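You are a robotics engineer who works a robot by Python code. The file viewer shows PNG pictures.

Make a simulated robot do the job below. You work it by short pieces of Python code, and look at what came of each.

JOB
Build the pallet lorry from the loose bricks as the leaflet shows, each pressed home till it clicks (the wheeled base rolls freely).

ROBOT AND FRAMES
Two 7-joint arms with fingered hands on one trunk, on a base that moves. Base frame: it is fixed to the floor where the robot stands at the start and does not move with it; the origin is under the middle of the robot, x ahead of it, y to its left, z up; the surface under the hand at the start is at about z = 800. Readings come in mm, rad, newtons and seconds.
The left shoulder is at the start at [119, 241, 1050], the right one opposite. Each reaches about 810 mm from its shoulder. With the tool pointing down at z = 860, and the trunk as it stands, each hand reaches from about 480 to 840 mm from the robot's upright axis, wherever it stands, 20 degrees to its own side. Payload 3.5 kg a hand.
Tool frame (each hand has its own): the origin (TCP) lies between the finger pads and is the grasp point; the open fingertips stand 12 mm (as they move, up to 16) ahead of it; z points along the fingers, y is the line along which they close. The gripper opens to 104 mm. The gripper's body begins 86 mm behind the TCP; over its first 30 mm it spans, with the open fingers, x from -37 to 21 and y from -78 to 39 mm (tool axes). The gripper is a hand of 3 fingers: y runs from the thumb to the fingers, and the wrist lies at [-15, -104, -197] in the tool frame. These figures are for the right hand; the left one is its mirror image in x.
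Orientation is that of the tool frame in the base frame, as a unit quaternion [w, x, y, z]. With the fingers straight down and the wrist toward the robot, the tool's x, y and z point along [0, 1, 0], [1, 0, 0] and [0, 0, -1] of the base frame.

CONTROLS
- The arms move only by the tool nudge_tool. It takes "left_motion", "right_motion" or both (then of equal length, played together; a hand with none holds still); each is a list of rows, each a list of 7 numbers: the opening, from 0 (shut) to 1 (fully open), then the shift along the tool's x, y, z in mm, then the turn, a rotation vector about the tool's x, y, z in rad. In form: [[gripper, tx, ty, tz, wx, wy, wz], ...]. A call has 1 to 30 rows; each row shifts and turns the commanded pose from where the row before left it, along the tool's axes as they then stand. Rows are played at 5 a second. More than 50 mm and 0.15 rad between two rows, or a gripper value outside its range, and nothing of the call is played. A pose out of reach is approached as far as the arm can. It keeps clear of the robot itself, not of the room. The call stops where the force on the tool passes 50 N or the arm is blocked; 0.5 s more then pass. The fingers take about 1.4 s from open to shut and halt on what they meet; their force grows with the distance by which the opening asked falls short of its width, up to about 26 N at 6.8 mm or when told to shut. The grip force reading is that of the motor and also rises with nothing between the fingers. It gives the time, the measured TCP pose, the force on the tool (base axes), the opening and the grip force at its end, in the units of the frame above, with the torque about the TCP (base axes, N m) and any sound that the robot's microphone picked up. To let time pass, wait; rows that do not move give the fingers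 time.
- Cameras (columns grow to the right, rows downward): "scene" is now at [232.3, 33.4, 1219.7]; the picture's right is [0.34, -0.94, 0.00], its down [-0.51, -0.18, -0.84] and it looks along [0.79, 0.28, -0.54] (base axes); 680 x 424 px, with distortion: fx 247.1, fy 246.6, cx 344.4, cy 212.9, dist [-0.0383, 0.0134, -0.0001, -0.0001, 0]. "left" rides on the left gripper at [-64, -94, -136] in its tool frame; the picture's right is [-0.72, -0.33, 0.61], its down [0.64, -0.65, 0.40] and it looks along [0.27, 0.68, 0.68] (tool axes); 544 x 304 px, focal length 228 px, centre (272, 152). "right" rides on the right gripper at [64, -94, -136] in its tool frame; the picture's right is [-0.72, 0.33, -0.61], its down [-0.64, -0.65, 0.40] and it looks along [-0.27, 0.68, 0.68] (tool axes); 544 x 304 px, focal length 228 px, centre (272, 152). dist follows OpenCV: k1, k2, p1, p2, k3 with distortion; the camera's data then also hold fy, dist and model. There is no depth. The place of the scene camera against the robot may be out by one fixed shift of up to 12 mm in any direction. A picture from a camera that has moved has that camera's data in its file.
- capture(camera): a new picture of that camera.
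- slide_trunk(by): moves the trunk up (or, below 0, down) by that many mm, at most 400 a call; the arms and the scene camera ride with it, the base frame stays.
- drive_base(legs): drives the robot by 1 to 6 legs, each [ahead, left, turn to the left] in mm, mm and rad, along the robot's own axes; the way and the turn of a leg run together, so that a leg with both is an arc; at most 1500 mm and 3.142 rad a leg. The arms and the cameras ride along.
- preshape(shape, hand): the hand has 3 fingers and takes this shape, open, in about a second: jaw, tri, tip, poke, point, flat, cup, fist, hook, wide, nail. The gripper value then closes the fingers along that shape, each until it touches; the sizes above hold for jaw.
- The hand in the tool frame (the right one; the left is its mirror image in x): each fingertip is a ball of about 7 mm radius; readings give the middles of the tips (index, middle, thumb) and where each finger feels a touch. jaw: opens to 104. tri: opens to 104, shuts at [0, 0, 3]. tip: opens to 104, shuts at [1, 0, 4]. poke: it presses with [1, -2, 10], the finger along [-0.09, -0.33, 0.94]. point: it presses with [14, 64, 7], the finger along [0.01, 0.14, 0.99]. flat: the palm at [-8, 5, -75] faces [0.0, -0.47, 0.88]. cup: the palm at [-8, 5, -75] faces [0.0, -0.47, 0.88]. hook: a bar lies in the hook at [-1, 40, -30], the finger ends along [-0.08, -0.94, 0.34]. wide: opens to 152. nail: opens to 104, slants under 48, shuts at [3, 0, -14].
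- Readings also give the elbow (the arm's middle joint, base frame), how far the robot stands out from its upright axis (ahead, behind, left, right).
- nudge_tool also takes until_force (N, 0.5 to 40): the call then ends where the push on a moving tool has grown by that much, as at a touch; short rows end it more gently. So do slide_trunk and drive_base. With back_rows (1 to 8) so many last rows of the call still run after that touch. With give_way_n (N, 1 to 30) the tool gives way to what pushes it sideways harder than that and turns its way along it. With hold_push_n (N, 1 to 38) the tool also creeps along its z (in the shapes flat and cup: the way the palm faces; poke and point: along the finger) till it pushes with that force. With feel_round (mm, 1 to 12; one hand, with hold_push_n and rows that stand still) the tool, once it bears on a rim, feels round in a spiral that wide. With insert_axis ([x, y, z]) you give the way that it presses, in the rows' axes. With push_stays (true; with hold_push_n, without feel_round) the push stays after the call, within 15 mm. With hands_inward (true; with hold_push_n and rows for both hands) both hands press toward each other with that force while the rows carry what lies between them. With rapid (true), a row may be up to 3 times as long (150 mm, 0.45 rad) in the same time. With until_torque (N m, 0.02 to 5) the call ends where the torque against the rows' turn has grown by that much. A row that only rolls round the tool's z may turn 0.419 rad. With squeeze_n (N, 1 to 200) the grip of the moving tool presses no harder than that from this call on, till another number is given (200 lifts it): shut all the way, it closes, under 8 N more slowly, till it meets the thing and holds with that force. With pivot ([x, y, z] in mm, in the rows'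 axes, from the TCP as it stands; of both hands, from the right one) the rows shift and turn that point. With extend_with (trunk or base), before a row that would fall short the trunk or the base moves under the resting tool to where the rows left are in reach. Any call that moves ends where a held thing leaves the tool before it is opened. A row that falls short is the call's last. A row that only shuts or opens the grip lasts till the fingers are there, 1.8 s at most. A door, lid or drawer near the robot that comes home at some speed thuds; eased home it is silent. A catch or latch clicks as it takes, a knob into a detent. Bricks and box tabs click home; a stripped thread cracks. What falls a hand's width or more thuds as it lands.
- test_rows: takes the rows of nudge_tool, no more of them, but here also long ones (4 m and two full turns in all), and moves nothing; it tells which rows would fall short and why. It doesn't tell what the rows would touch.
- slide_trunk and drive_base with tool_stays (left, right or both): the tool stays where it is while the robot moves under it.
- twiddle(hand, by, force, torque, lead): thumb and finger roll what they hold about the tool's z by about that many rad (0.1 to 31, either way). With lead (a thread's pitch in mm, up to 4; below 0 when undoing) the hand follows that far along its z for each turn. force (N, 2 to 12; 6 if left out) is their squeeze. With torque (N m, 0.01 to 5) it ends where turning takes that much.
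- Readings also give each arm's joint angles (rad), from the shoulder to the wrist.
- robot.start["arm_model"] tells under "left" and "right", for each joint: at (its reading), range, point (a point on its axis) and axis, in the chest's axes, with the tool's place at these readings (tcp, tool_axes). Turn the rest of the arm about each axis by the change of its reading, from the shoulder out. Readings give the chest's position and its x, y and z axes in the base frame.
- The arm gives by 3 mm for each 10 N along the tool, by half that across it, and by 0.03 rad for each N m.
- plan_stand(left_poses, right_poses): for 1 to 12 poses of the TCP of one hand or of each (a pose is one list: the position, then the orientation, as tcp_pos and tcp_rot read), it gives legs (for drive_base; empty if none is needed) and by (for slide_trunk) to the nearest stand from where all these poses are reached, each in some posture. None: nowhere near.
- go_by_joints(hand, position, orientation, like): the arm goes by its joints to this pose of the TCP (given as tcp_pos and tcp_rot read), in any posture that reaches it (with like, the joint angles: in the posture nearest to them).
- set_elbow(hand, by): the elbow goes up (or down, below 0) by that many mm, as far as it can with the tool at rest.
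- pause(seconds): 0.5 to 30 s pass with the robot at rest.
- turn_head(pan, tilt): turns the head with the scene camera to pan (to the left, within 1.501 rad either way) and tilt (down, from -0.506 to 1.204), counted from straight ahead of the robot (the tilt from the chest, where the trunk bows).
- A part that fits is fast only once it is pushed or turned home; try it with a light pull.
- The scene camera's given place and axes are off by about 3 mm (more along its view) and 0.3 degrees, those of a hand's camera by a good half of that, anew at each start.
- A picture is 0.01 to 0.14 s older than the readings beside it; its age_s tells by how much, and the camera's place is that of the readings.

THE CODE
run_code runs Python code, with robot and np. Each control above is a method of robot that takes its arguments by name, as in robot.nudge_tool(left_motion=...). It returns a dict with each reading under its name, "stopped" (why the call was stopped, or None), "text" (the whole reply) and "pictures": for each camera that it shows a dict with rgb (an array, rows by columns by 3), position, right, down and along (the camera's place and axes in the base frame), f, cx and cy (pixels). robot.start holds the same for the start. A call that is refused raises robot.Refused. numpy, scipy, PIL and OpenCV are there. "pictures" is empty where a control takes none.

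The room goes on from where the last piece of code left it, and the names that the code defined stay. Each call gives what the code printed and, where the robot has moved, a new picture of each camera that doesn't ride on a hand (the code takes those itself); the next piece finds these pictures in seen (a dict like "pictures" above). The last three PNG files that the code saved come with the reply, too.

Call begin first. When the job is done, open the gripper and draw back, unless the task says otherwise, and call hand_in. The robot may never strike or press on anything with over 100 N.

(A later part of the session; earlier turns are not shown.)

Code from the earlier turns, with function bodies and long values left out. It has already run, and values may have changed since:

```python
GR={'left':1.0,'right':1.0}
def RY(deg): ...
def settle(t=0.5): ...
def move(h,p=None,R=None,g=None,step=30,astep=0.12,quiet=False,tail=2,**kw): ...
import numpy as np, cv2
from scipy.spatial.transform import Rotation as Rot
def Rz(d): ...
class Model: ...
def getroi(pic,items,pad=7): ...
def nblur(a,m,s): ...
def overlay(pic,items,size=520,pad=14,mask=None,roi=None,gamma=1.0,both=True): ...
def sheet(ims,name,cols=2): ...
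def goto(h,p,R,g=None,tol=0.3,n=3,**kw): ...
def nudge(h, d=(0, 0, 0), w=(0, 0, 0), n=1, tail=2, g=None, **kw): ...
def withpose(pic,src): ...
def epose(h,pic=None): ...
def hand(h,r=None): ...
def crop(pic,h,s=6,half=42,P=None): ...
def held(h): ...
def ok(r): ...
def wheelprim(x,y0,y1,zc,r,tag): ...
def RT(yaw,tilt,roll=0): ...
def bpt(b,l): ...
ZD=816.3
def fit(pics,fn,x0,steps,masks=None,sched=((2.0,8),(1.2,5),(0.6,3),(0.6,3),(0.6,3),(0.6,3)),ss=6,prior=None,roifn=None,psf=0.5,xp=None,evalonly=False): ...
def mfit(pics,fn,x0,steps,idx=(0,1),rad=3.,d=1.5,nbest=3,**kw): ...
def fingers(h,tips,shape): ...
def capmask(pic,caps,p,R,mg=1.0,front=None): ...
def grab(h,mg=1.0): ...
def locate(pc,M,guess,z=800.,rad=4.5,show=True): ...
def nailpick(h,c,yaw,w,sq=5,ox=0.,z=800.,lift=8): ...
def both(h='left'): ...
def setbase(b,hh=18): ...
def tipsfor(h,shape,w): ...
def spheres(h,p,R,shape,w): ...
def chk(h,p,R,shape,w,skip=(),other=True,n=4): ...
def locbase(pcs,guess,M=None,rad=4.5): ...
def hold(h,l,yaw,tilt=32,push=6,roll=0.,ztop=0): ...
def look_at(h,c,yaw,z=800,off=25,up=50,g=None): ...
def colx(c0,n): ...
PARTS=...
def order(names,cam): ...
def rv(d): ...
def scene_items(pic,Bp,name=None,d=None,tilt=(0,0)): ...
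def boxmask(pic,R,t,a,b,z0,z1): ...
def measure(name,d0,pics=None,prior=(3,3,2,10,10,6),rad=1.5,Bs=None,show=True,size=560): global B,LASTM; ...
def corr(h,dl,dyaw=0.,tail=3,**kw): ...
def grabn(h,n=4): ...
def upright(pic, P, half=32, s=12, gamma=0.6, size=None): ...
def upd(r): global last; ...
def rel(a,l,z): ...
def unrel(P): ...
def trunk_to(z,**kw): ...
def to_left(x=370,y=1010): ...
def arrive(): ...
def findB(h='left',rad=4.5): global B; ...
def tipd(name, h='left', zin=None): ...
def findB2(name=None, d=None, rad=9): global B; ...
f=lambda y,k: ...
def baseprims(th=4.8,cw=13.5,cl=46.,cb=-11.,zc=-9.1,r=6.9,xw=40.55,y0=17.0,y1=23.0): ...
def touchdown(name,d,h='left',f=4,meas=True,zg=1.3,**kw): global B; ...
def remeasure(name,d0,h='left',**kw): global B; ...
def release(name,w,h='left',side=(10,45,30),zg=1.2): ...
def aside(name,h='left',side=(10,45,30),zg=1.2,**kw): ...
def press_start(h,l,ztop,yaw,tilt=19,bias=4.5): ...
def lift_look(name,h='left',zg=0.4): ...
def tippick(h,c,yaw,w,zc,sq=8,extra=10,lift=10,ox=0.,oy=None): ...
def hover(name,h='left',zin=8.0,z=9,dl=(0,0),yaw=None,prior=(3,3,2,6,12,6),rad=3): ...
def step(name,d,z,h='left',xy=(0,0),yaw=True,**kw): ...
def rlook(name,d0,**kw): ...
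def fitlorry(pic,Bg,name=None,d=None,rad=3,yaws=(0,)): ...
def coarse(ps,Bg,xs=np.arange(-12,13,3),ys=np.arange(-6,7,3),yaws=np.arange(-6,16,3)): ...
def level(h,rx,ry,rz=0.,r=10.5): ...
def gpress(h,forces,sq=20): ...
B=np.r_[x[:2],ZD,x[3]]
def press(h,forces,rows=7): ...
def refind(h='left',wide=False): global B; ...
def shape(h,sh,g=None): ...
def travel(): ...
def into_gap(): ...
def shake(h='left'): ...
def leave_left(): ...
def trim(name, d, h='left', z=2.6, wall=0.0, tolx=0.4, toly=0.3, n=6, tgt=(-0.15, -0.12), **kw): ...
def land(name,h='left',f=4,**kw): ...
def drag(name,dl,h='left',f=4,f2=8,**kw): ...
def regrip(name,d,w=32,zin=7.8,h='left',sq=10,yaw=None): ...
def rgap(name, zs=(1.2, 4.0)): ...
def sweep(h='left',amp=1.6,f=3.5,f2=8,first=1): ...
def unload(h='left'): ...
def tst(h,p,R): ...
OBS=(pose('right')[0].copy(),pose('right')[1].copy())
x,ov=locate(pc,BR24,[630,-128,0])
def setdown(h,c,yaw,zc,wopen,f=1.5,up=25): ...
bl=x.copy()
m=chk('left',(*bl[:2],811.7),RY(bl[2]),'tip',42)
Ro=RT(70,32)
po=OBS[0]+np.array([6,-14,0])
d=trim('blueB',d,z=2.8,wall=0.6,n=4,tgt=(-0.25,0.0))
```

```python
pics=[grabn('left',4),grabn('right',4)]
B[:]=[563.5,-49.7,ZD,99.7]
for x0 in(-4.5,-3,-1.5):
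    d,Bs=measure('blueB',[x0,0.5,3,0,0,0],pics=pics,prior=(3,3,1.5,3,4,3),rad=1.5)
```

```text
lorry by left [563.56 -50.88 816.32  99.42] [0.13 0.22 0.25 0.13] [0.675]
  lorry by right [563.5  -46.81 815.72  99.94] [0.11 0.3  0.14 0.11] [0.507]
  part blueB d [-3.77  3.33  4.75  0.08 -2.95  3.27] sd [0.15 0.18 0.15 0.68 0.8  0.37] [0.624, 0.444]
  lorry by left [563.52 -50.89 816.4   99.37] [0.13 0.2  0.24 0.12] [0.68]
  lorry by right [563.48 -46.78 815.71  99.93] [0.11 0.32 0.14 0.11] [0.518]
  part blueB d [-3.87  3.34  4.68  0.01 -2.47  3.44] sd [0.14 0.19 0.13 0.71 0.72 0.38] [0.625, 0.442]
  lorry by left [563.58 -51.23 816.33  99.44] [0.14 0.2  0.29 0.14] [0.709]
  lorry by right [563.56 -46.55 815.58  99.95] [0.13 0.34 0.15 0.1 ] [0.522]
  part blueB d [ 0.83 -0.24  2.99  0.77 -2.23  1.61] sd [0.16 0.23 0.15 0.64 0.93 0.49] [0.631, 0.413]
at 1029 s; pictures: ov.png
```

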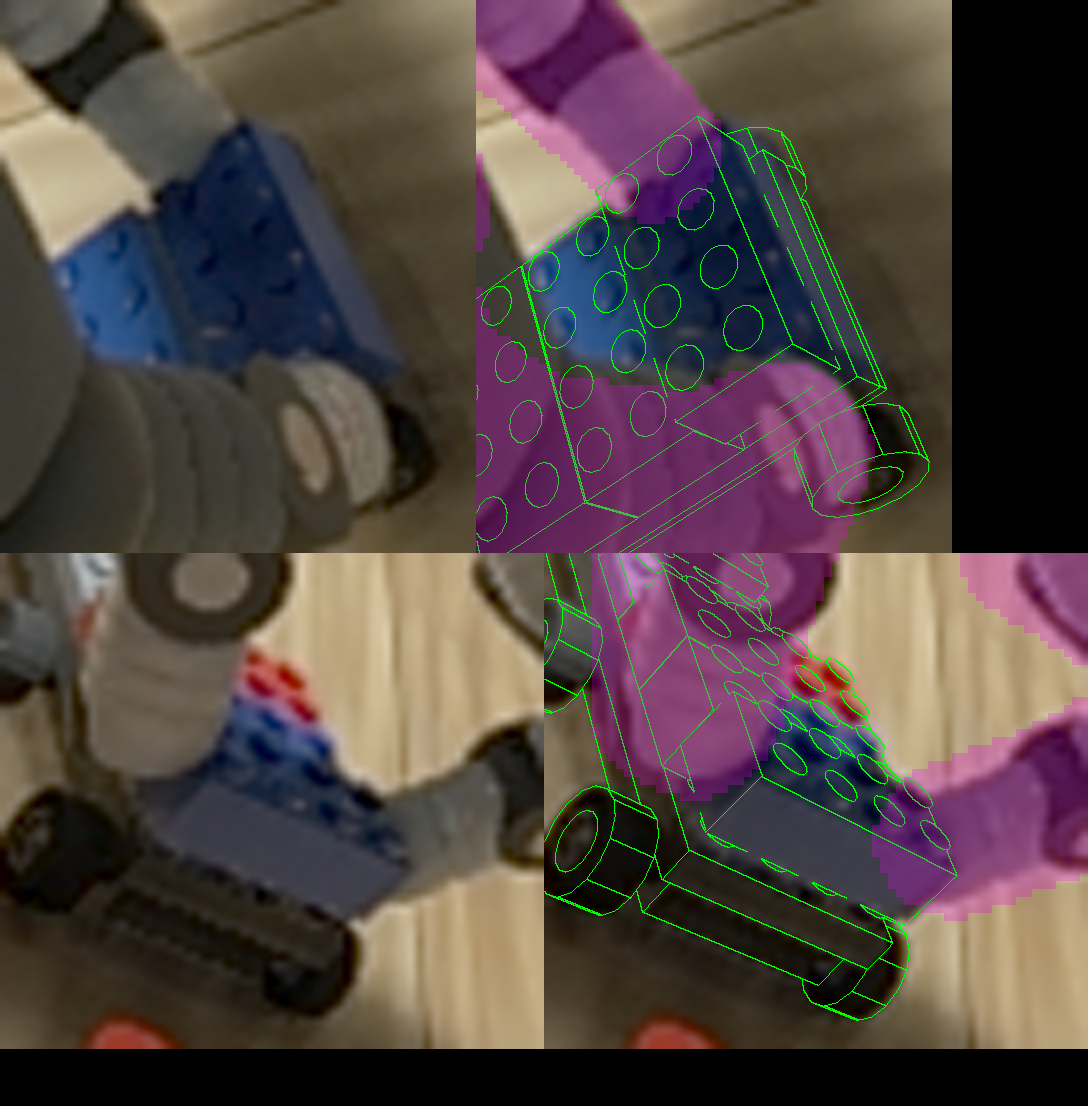

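```python
GRIP={}
def camR(p): return np.array([p['right'],p['down'],p['along']],float).T
def keepgrip(name,k=0):
    pics,Bs,d=LASTM;p=pics[k];M,yw,c,_=PARTS[name];RB=Rz(Bs[k][3])
    Rw=RB@rv(d[3:6]);tw=Bs[k][:3]+RB@(np.array(c)+d[:3]);C=camR(p)
    GRIP[name]=(C.T@Rw,C.T@(tw-np.array(p['position'])))
def predict(name,p,Bp):
    Rg,tg=GRIP[name];C=camR(p);RB=Rz(Bp[3]);c=np.array(PARTS[name][2])
    return np.r_[RB.T@(np.array(p['position'])+C@tg-Bp[:3])-c, np.degrees(Rot.from_matrix(RB.T@C@Rg).as_rotvec())]
def track(name,h='left',n=4,rad=0.8,prior=(1.5,1.5,1.2,3,4,3),**kw):
    k=0 if h=='left' else 1
    pics=[grabn('left',n),grabn('right',n)];d0=predict(name,pics[k],B);Bs=[]
    for p in pics:
        x,sd,co=fitlorry(p,B,name,d0);Bs.append(x);print('  lorry by',p['h'],x,co)
    d0=predict(name,pics[k],Bs[k]);print('  by grip',d0)
    d,Bs=measure(name,d0,pics=pics,Bs=Bs,rad=rad,prior=prior,**kw)
    B[:2]=Bs[k][:2];B[3]=Bs[k][3];setbase(B);return d
def go(name,d,tgt,h='left',gain=1.0,yaw=True,**kw):
    e=(np.array(tgt)-d[:3])*gain;dy=-d[5]*0.7 if yaw and abs(d[5])>0.9 else 0.
    if e[2]>0: r=corr(h,e,dyaw=dy,n=2,until_force=3)
    else:
        r=corr(h,(e[0],e[1],0),dyaw=dy,tail=1,until_force=3)
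        if not r['stopped']: r=corr(h,(0,0,e[2]),n=2,until_force=2.5)
    print(r[h+'_tcp_pos'],r[h+'_ft_force'],r['stopped'])
    if r['stopped']: settle()
    return track(name,h,**kw)
d,Bs=measure('blueB',[-3.8,3.3,4.7,0,-2,3],pics=pics,prior=(3,3,1.5,3,4,3),rad=.8);keepgrip('blueB')
d=go('blueB',d,(-1.2,0,3.2))
```

```text
lorry by left [563.49 -50.87 816.43  99.38] [0.13 0.18 0.22 0.12] [0.681]
  lorry by right [563.53 -46.63 815.62  99.97] [0.14 0.37 0.17 0.11] [0.526]
  part blueB d [-3.94  3.41  4.92  0.23 -2.84  3.41] sd [0.14 0.16 0.15 0.68 0.72 0.36] [0.626, 0.437]
[568.0, -90.8, 830.8] [-0.1, -0.3, -0.5] None
  lorry by left [563.34 -51.82 816.98  99.37] [0.669]
  lorry by right [563.49 -46.7  815.63  99.85] [0.525]
  by grip [-1.17 -0.34  1.75  0.11 -2.86  1.17]
  part blueB d [-1.37 -0.05  2.1   0.56 -2.31  1.14] sd [0.11 0.18 0.13 0.62 0.66 0.35] [0.645, 0.461]
at 1030 s; pictures: scene, ov.png
```

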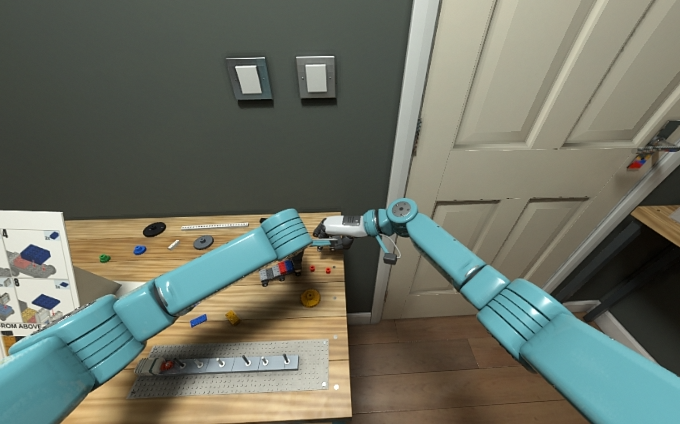

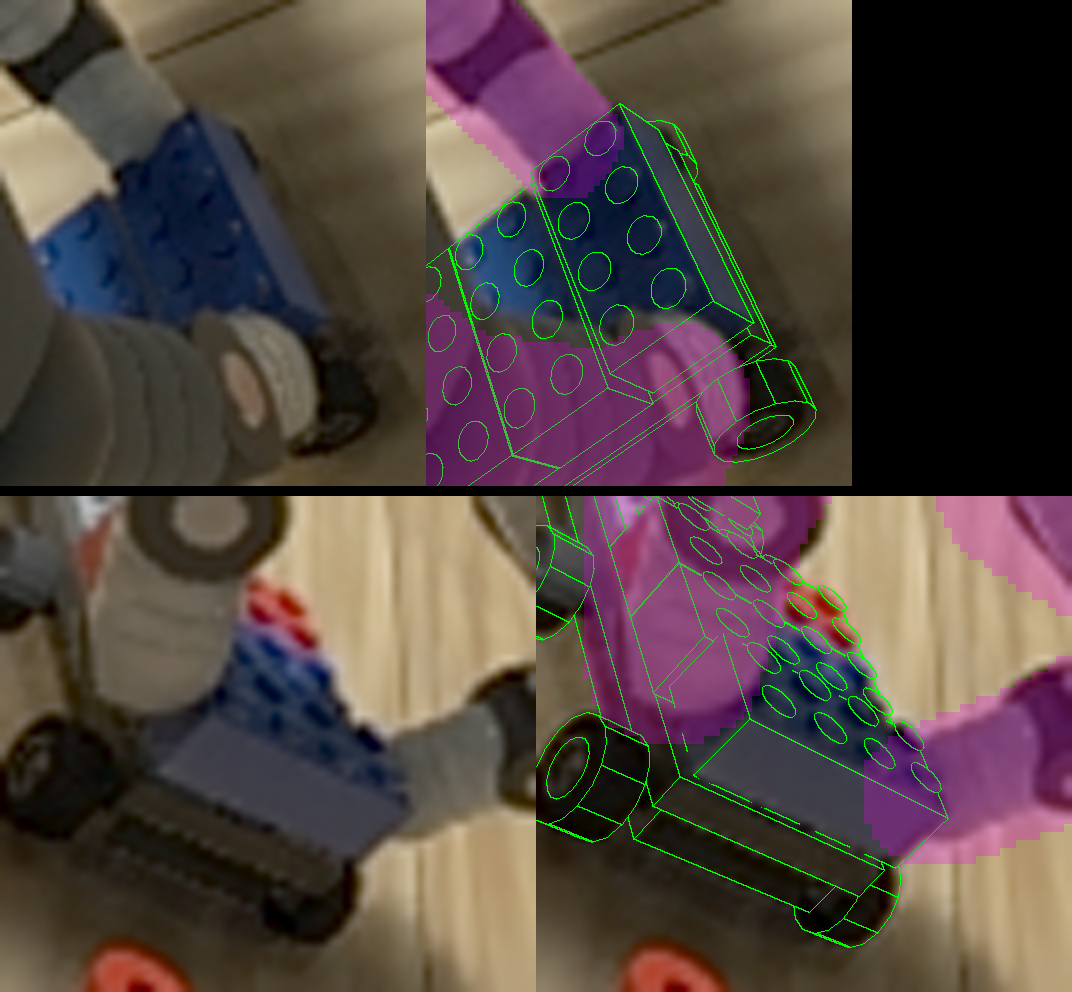

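```python
keepgrip('blueB')
r=corr('left',(2.4,0,0.5),dyaw=-0.6,n=4,until_force=3);print(r['left_tcp_pos'],r['left_ft_force'],r['stopped'])
d=track('blueB')
```

```text
[567.9, -88.1, 833.0] [-0.2, 0.8, 0.5] None
  lorry by left [563.73 -50.01 816.64  99.6 ] [0.647]
  lorry by right [563.63 -45.94 815.32  99.92] [0.525]
  by grip [-0.44  1.13  3.43  0.5  -2.34  0.38]
  part blueB d [-0.76  1.58  3.68  1.56 -2.79  1.15] sd [0.18 0.2  0.15 0.65 0.92 0.38] [0.683, 0.445]
at 1032 s; pictures: scene, ov.png
```

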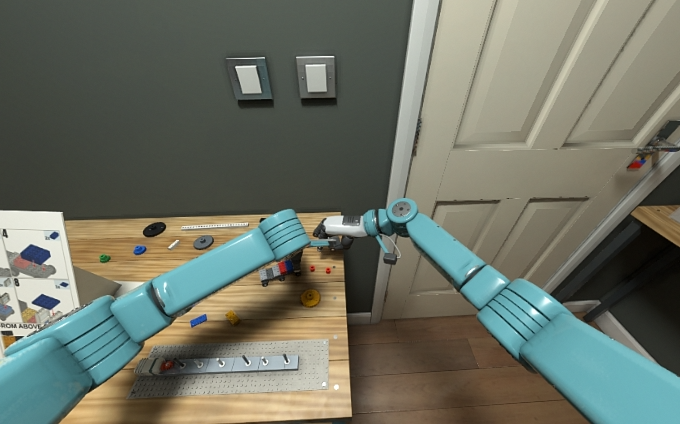

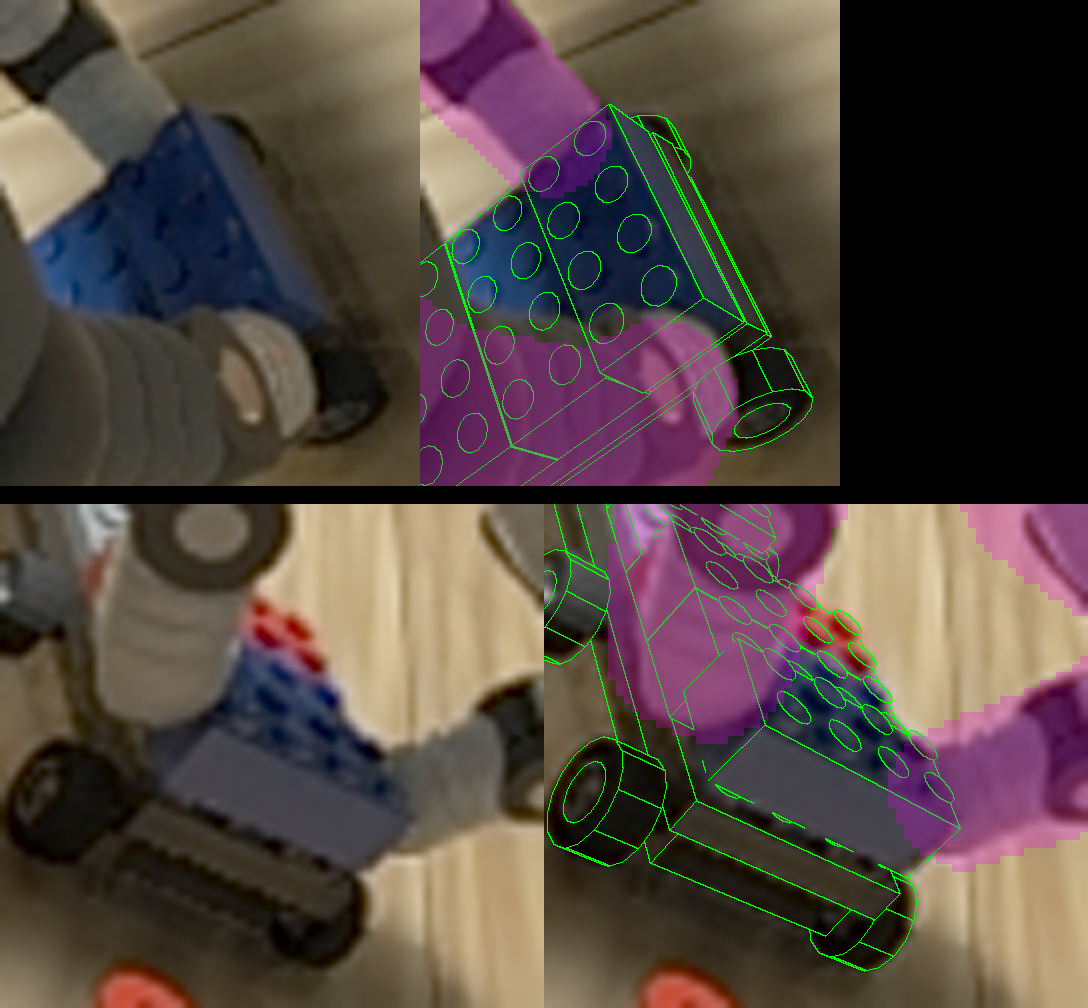

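```python
r=corr('left',(0.7,-1.2,-0.9),n=2,until_force=3);print(r['left_tcp_pos'],r['left_ft_force'],r['stopped'])
d=track('blueB')
```

```text
[567.8, -87.5, 830.7] [0.3, 0.4, 0.1] None
  lorry by left [563.14 -50.4  815.95  99.65] [0.647]
  lorry by right [563.5  -46.7  815.64  99.84] [0.505]
  by grip [ 0.66  0.67  2.2   0.59 -2.27  0.3 ]
  part blueB d [ 0.31  1.02  2.35  0.66 -2.61  1.49] sd [0.14 0.19 0.16 0.66 0.72 0.32] [0.664, 0.459]
at 1033 s; pictures: scene, ov.png
```

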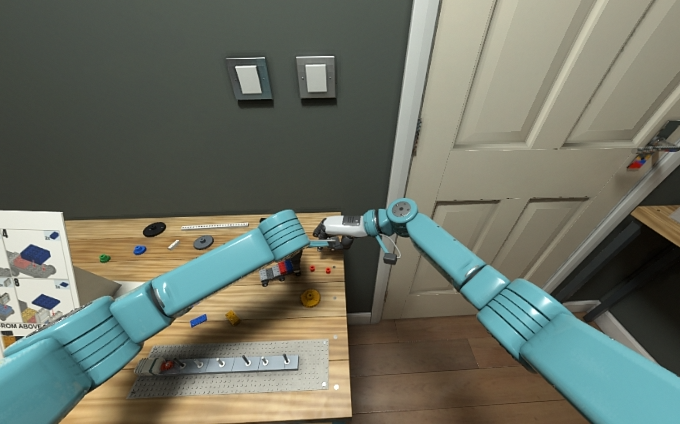

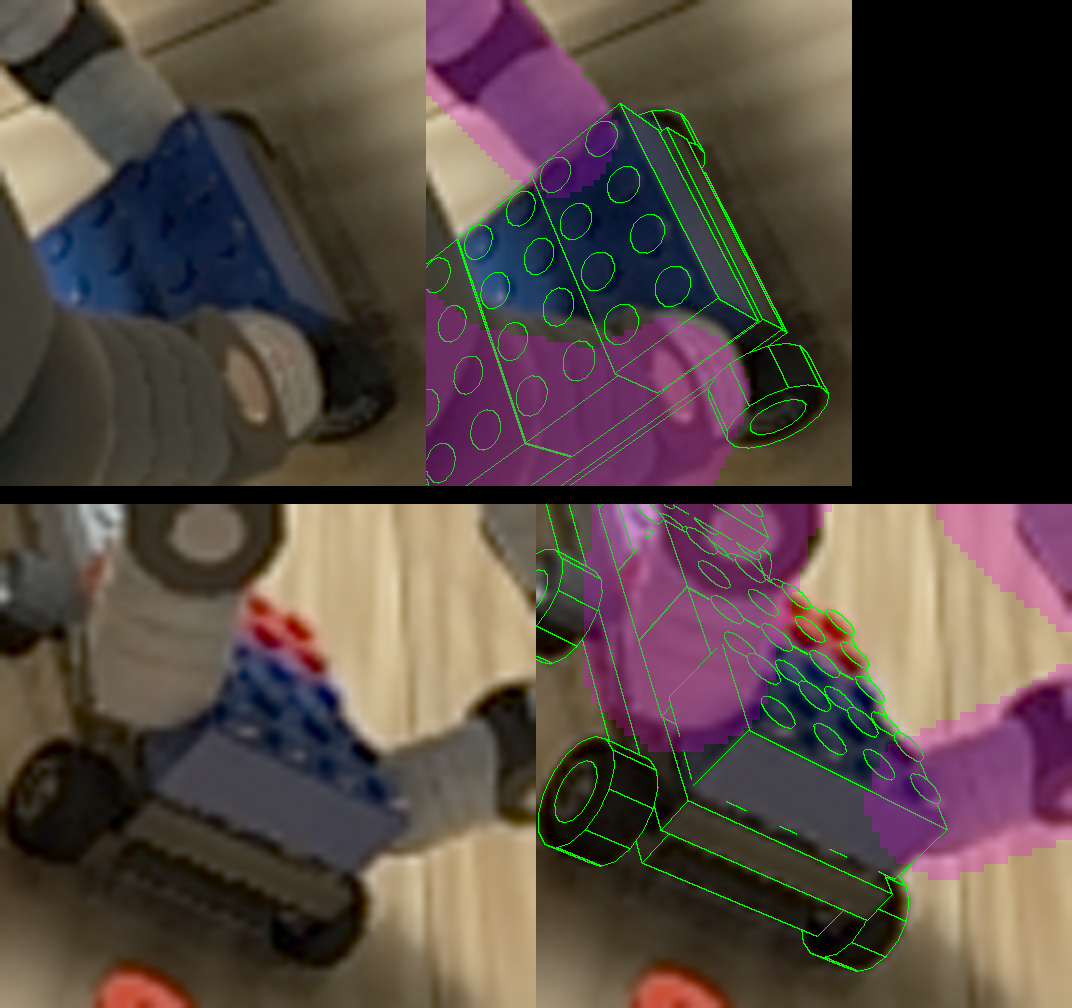

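```python
r=corr('left',(0.4,-1.0,0.1),n=2,until_force=3);print(r['left_tcp_pos'],r['left_ft_force'],r['stopped'])
d=track('blueB')
```

```text
[569.6, -84.9, 830.3] [-0.3, 0.2, 0.9] None
  lorry by left [563.64 -48.98 815.93  99.72] [0.651]
  lorry by right [563.49 -46.48 815.62  99.86] [0.519]
  by grip [ 0.96 -0.53  2.23  0.54 -2.22  0.24]
  part blueB d [ 0.39 -0.06  2.8   2.08 -2.41  1.57] sd [0.13 0.18 0.15 0.63 0.63 0.32] [0.676, 0.457]
at 1034 s; pictures: scene, ov.png
```

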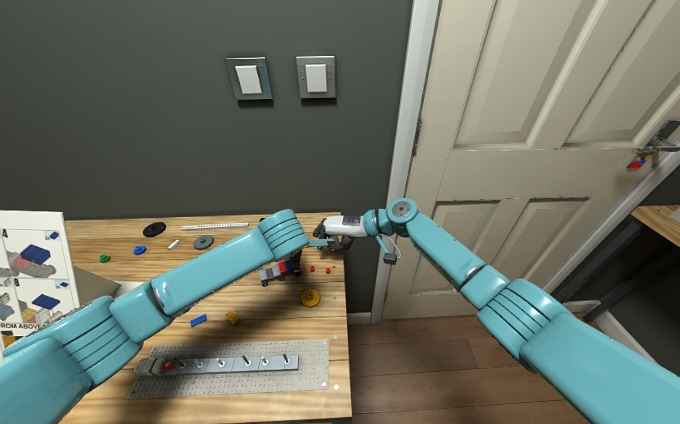

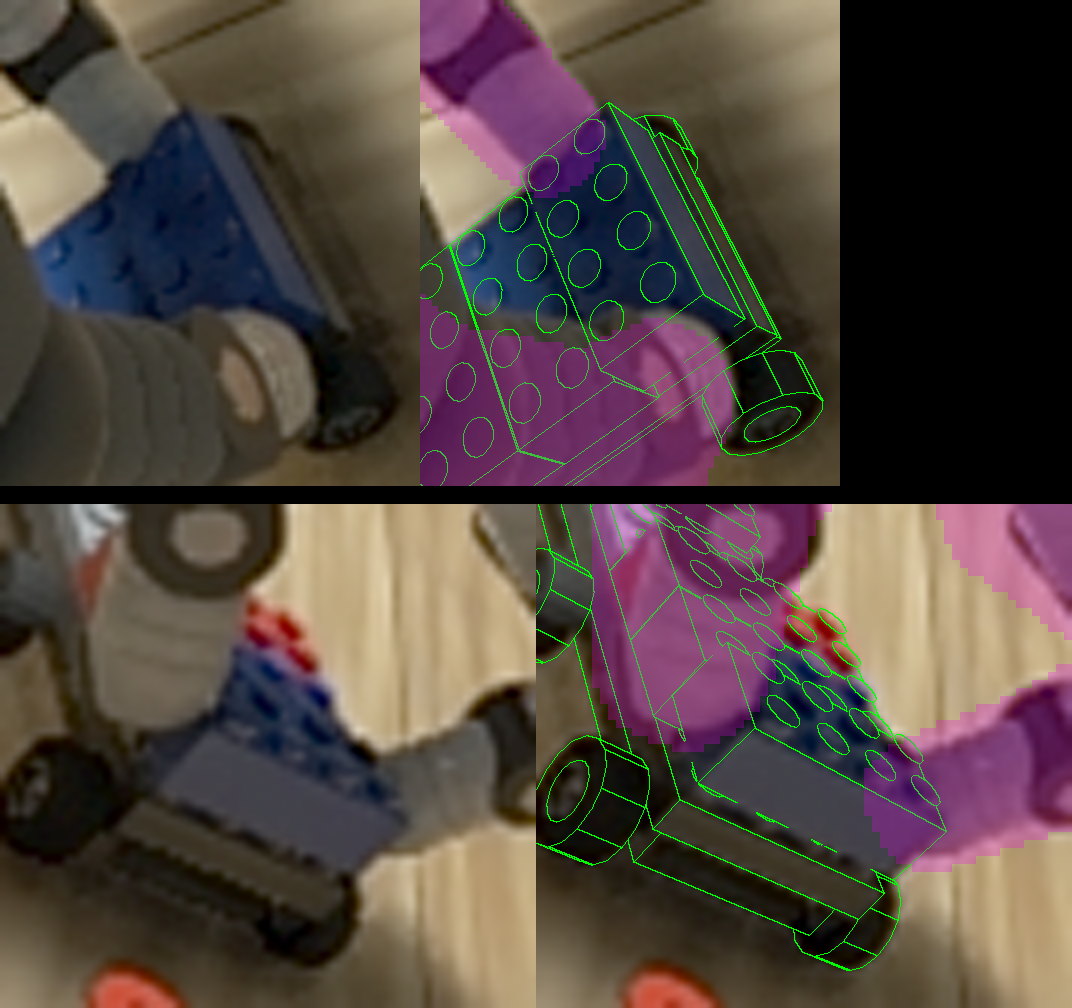

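```python
r=corr('left',(1.2,0,0),n=3,until_force=3);print(r['left_tcp_pos'],r['left_ft_force'],r['stopped'])
d=track('blueB')
```

```text
[569.5, -85.0, 830.2] [0.3, 0.4, 0.3] None
  lorry by left [563.65 -48.85 815.66  99.72] [0.653]
  lorry by right [563.49 -46.45 815.61  99.9 ] [0.516]
  by grip [ 0.74 -0.37  2.46  0.54 -2.22  0.24]
  part blueB d [ 0.28 -0.07  2.85  2.   -2.51  1.47] sd [0.12 0.19 0.15 0.64 0.66 0.32] [0.68, 0.452]
at 1036 s; pictures: scene, ov.png
```

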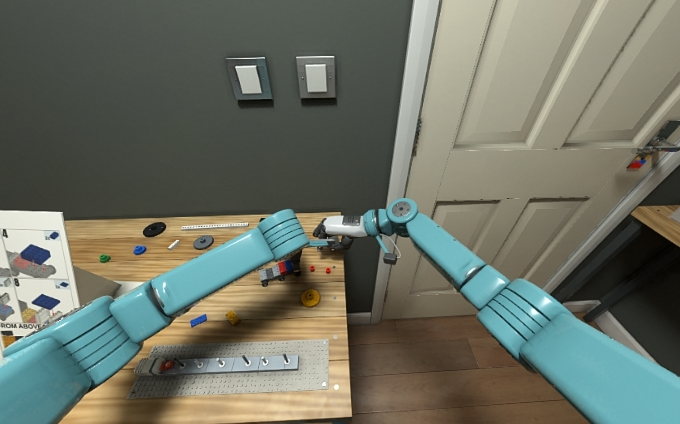

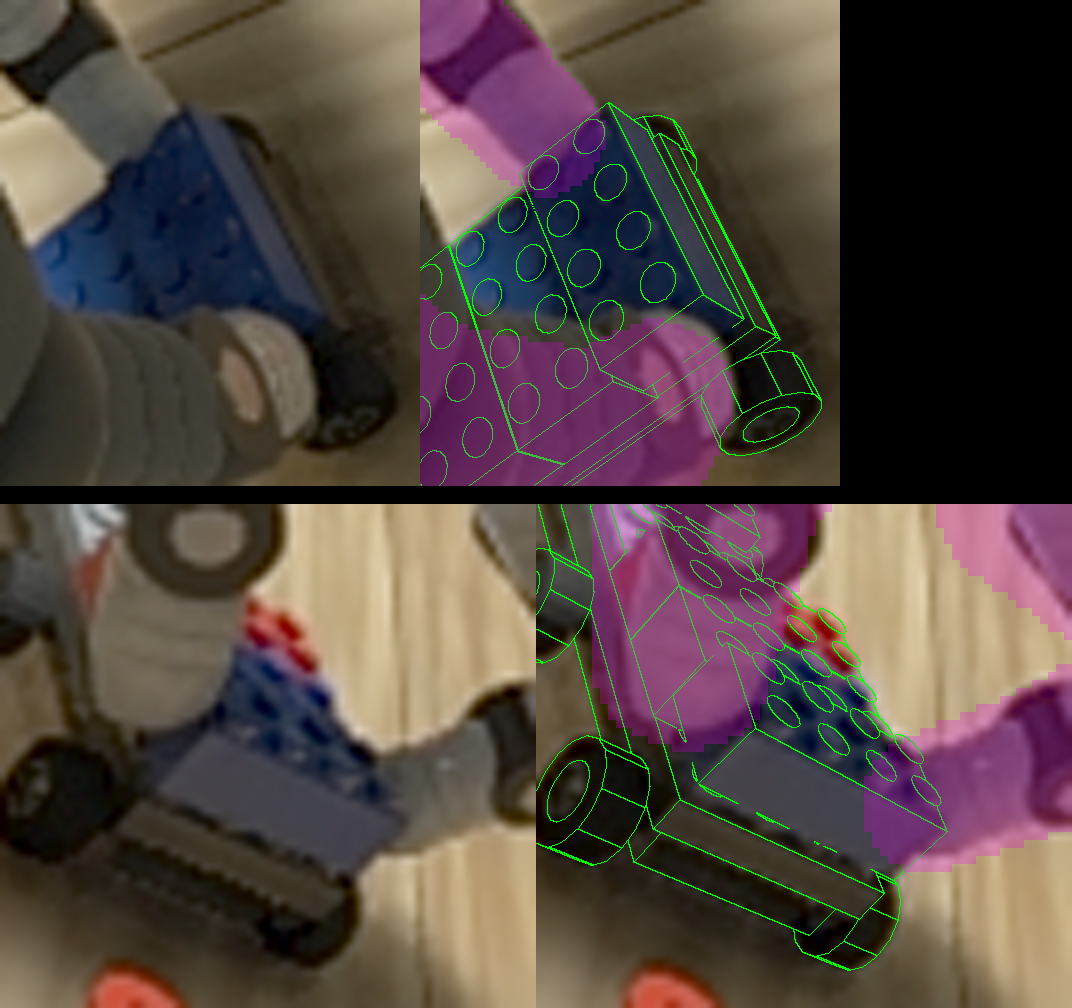

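```python
def land(name,h='left',f=4,**kw):
    r=nudge(h,(0,0,-5),n=10,tail=0,until_force=2.5);print('touch',r[h+'_tcp_pos'],r[h+'_ft_force'],r['stopped'] is not None)
    r=upd(robot.nudge_tool(**{h+'_motion':[[GR[h],0,0,0,0,0,0]]*5},hold_push_n=f));print('push',r[h+'_tcp_pos'],r[h+'_ft_force'],r['stopped']);hand(h)
    kw.setdefault('rad',1.2)
    return track(name,h,**kw)
d=land('blueB')
```

```text
touch [568.7, -86.0, 830.2] [0.4, -0.4, 0.5] True
push [568.7, -85.7, 829.7] [-1.2, -0.1, 3.3] None
  tips [[-0.2, 19.8, 4.1], [9.3, -2.0, -58.5], [1.2, -22.1, 1.9]] touch [[0.2, 14.7, 3.7], None, [0.3, -15.7, 2.0]] w 28.7 gf 10.2
  lorry by left [562.54 -48.42 816.29  99.86] [0.655]
  lorry by right [563.09 -44.79 815.52 100.19] [0.496]
  by grip [ 0.89 -0.56  0.05  0.44 -2.29  0.15]
  part blueB d [ 0.64 -0.32  0.89  0.49 -0.56  0.47] sd [0.13 0.21 0.14 0.67 0.67 0.36] [0.694, 0.465]
at 1039 s; pictures: scene, ov.png
```

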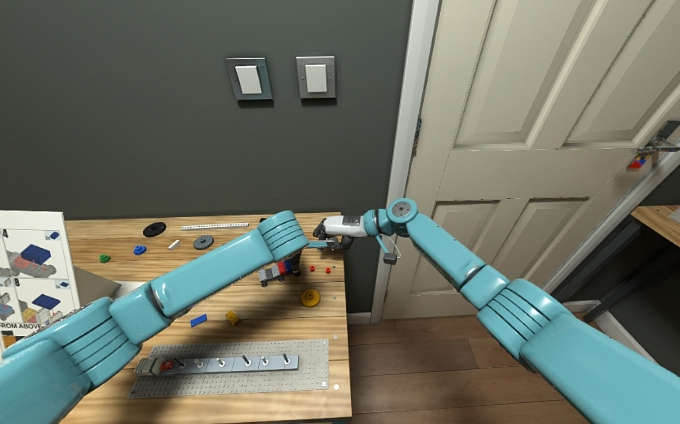

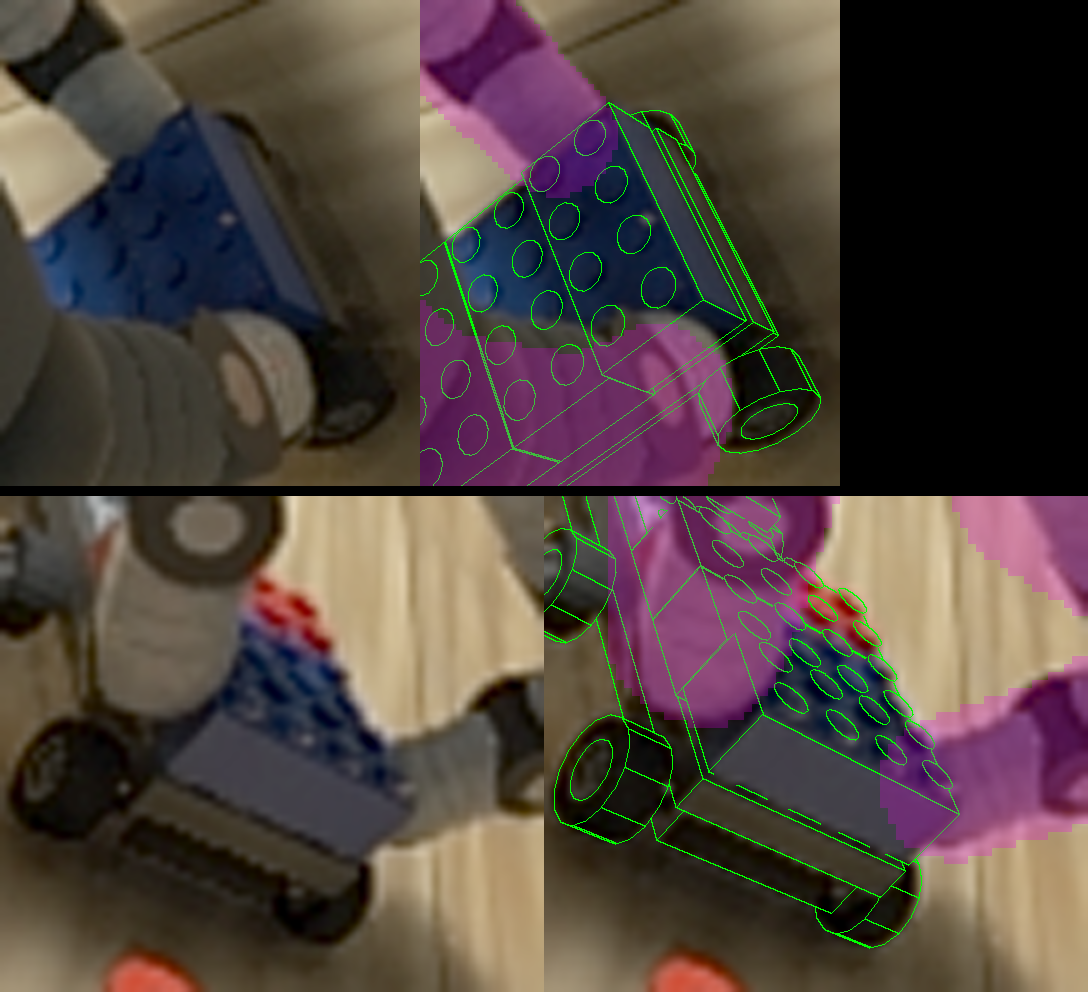

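```python
r=upd(robot.nudge_tool(left_motion=[[0,0,0,0,0,0,0]]*5,hold_push_n=7));print(r['left_tcp_pos'],r['left_ft_force'])
unload();d=release('blueB',43)
```

```text
[567.8, -85.9, 828.4] [0.2, -0.3, 6.2]
  tips [[-0.5, 28.5, 4.5], [8.8, -3.6, -47.7], [1.0, -28.9, 3.6]] touch None w 42.1 gf 0.1
  lorry by left [563.9  -47.83 816.15 100.1 ] [0.05 0.05 0.12 0.05] [0.513]
  lorry by right [563.38 -44.34 815.05 100.18] [0.09 0.24 0.11 0.08] [0.497]
  part blueB d [ 0.28 -0.1   1.1   0.4  -1.02  0.29] sd [0.06 0.05 0.06 0.22 0.38 0.19] [0.546, 0.456]
at 1047 s; pictures: scene, ov.png
```

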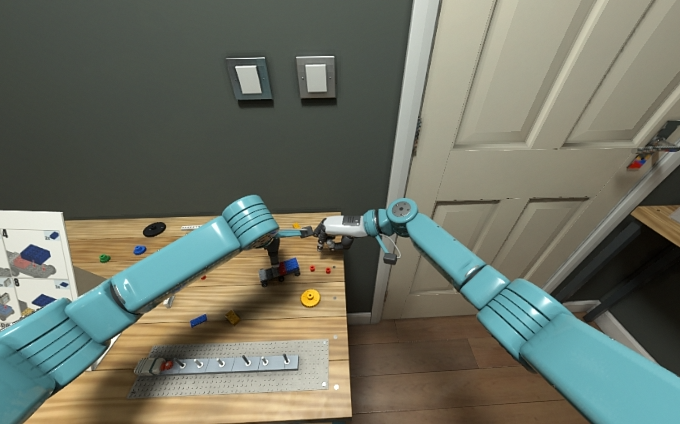

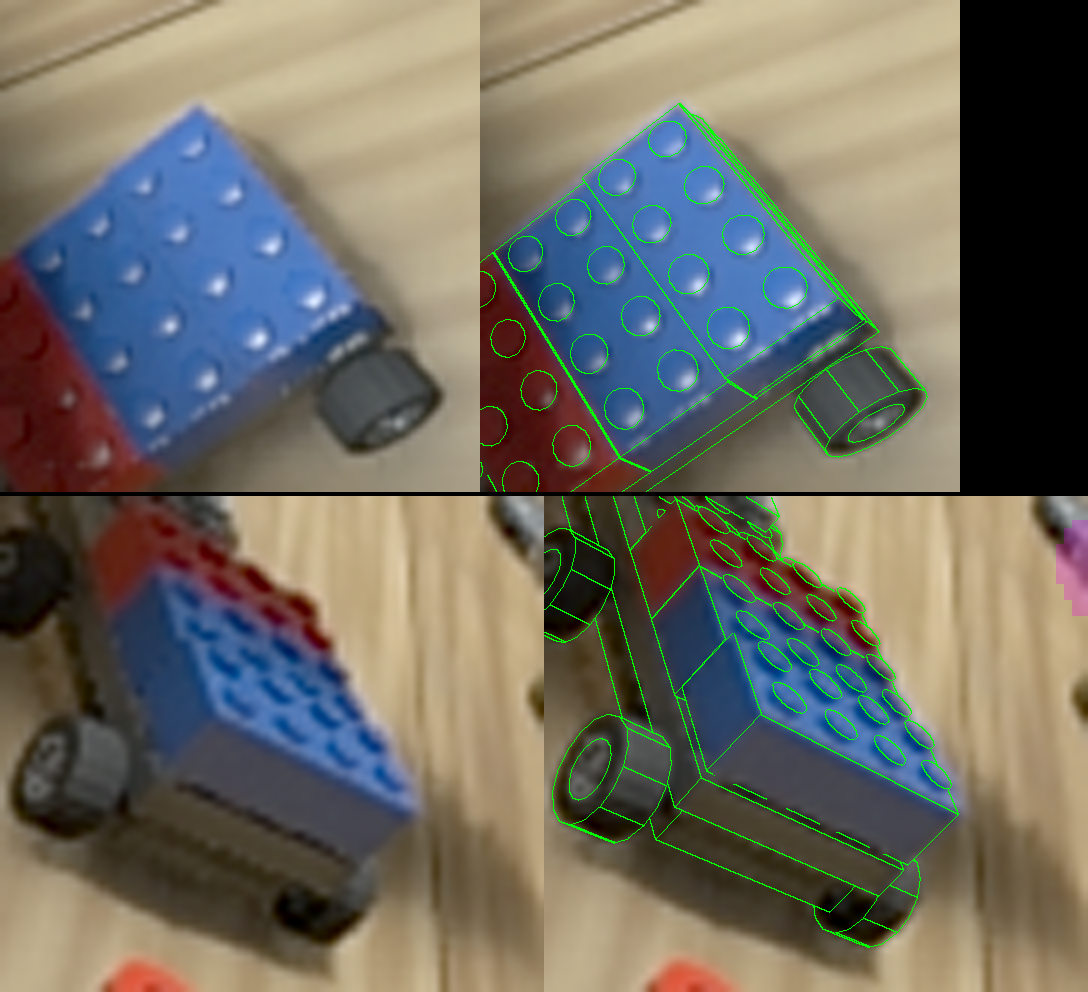

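```python
shape('left','poke');GR['left']=0.
ok(nudge('left',(0,0,0),g=0.,tail=3));hand('left')
press_start('left',(-35.5,2),9.6+1.1+1.7,B[3]-90)
def peek(l,half=40,s=8,f='p.png'):
    c=bpt(B,l);sheet([upright(grabn('left',2),c,half=half,s=s),upright(grabn('right',2),c,half=half,s=s)],f,1)
peek((-36,0,10),30,12)
```

```text
tips [[-2.0, 0.4, 3.0], [9.0, -3.6, -47.0], [-5.4, -3.6, -40.9]] touch None w 0.0 gf 0.0
chk left [(39.3, 'bush1'), (45.8, 'ygear'), (59.4, 'otherhand'), (69.6, 'bush2')]
touch [565.7, -81.1, 837.2] True
  tips [[-2.0, 0.4, 3.0], [9.0, -3.6, -47.0], [-5.4, -3.6, -40.9]] touch [[-2.3, 1.6, 10.9], None, None] w 0.0 gf 0.1
at 1055 s; pictures: scene, p.png
```

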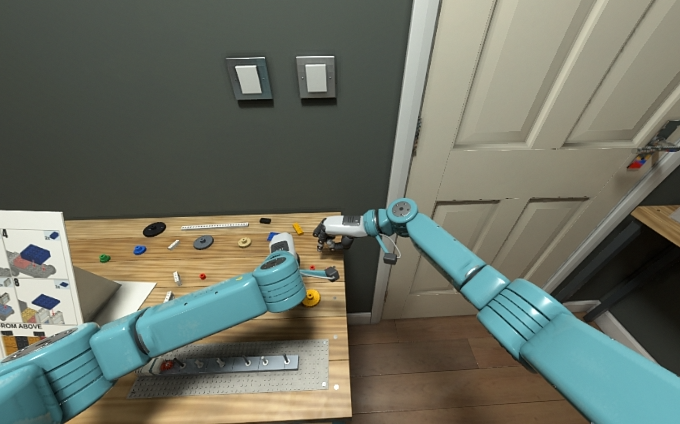

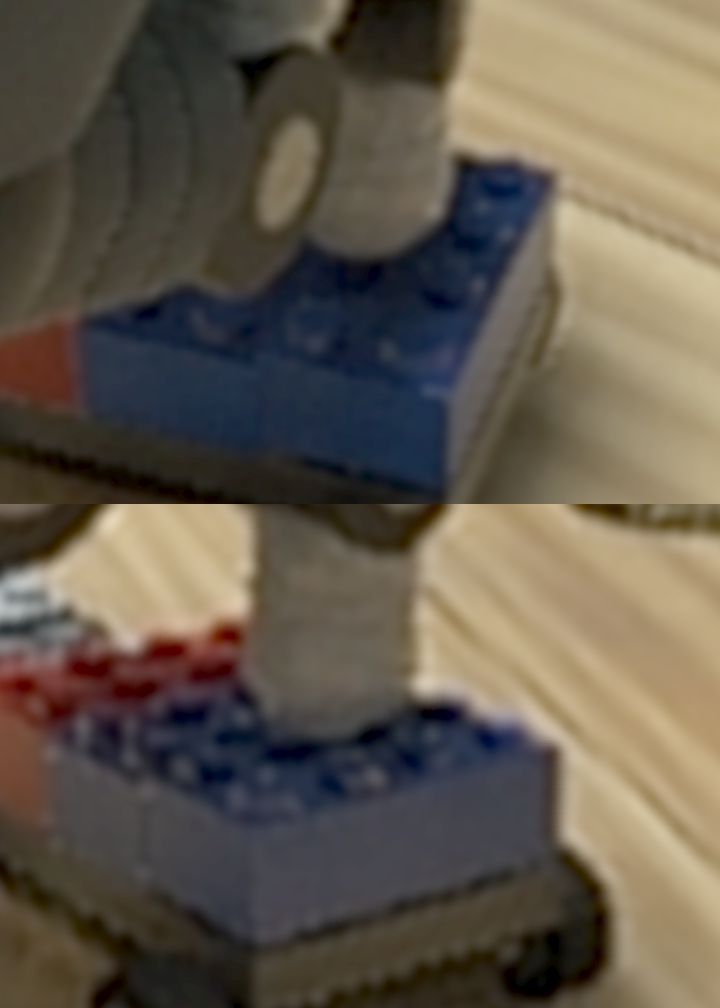

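```python
ck=press('left',[5,9,14,18,22,26],rows=5);print(ck)
peek((-36,0,10),30,12)
```

```text
5 [567.7, -80.2, 835.7] [1.8, 1.0, 4.2] [-2.1, 0.3, 3.0] None
9 [567.8, -80.6, 835.4] [1.1, -0.1, 7.7] [-2.1, 0.3, 3.0] None
14 [566.8, -80.7, 835.5] [1.7, -0.6, 13.3] [-2.1, 0.3, 3.0] None
18 [568.5, -83.4, 835.6] [-0.1, 1.2, 19.2] [-2.2, 0.3, 3.3] None
22 [568.3, -82.9, 835.4] [1.4, -0.3, 21.7] [-2.2, 1.4, 3.4] None
26 [566.9, -83.9, 833.9] [-0.9, -0.2, 27.4] [-2.4, 2.0, 3.8] None
False
at 1064 s; pictures: scene, p.png
```

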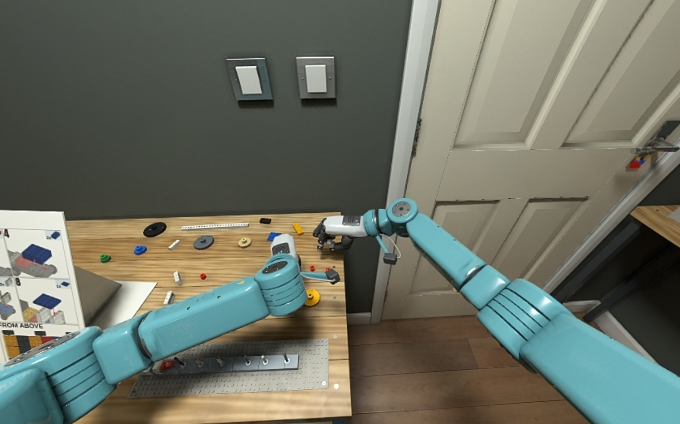

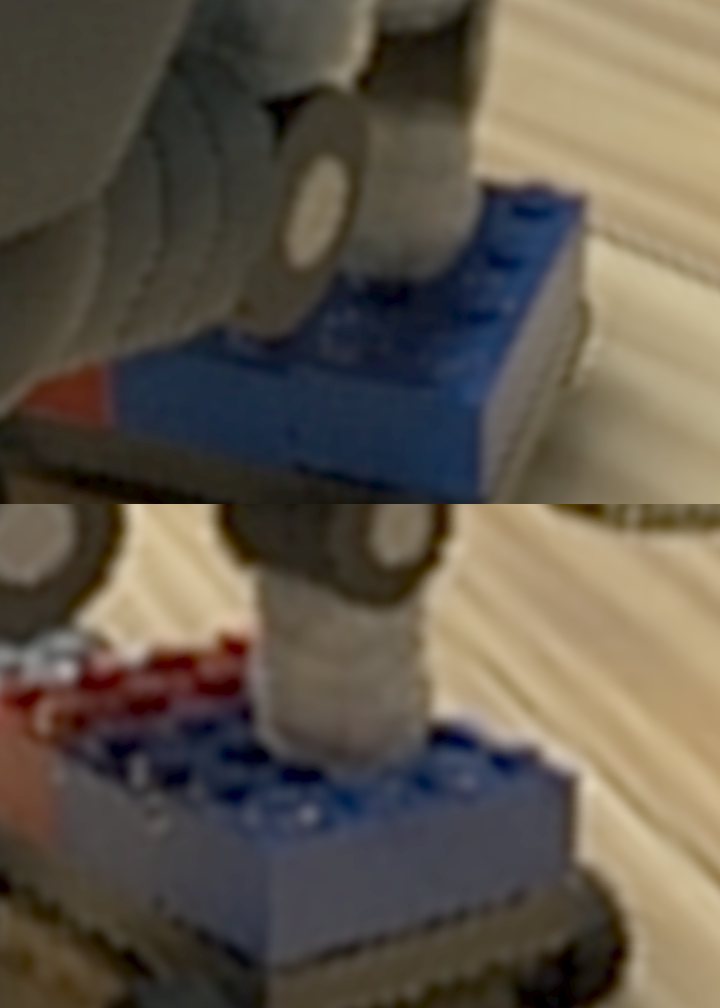

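```python
d=lift_look('blueB',zg=0.7)
```

```text
lorry by left [560.9  -50.5  815.82 100.14] [0.03 0.03 0.08 0.04] [0.517]
  lorry by right [561.05 -47.47 815.71  99.87] [0.09 0.24 0.11 0.08] [0.478]
  part blueB d [ 1.04 -0.42  0.19  2.03  0.   -0.1 ] sd [0.04 0.05 0.06 0.21 0.31 0.2 ] [0.513, 0.446]
at 1068 s; pictures: scene, ov.png
```

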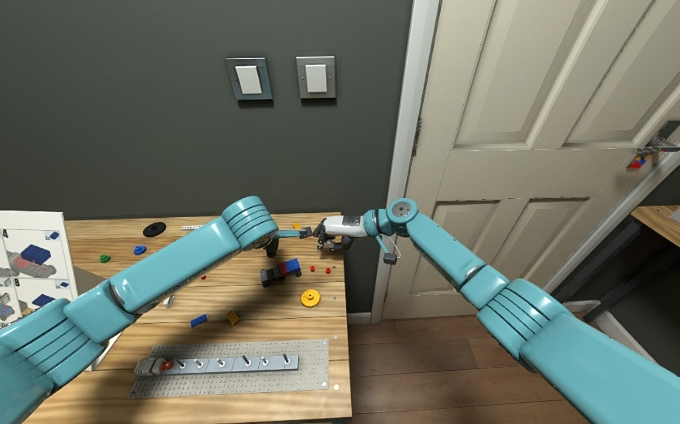

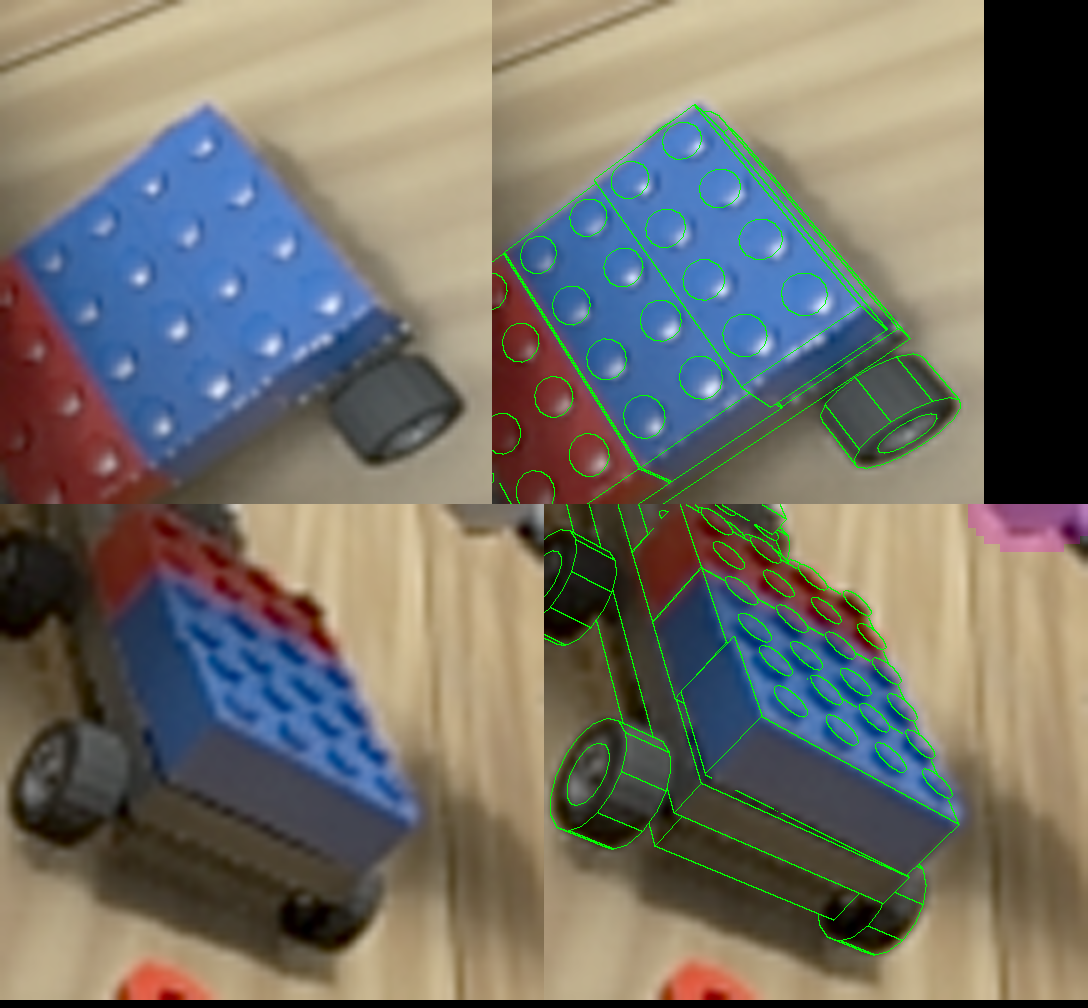

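```python
press_start('left',(-35.8,7.5),9.6+1.0+1.7,B[3]-90)
peek((-36,0,10),30,12)
```

```text
chk left [(35.8, 'bush1'), (41.2, 'ygear'), (60.3, 'otherhand'), (67.0, 'bush2')]
touch [557.0, -85.4, 836.2] True
  tips [[-2.5, -2.6, 2.1], [9.0, -3.6, -47.0], [-6.1, -3.7, -40.8]] touch [[-2.5, -3.7, 7.5], None, None] w 0.0 gf 0.2
at 1073 s; pictures: scene, p.png
```

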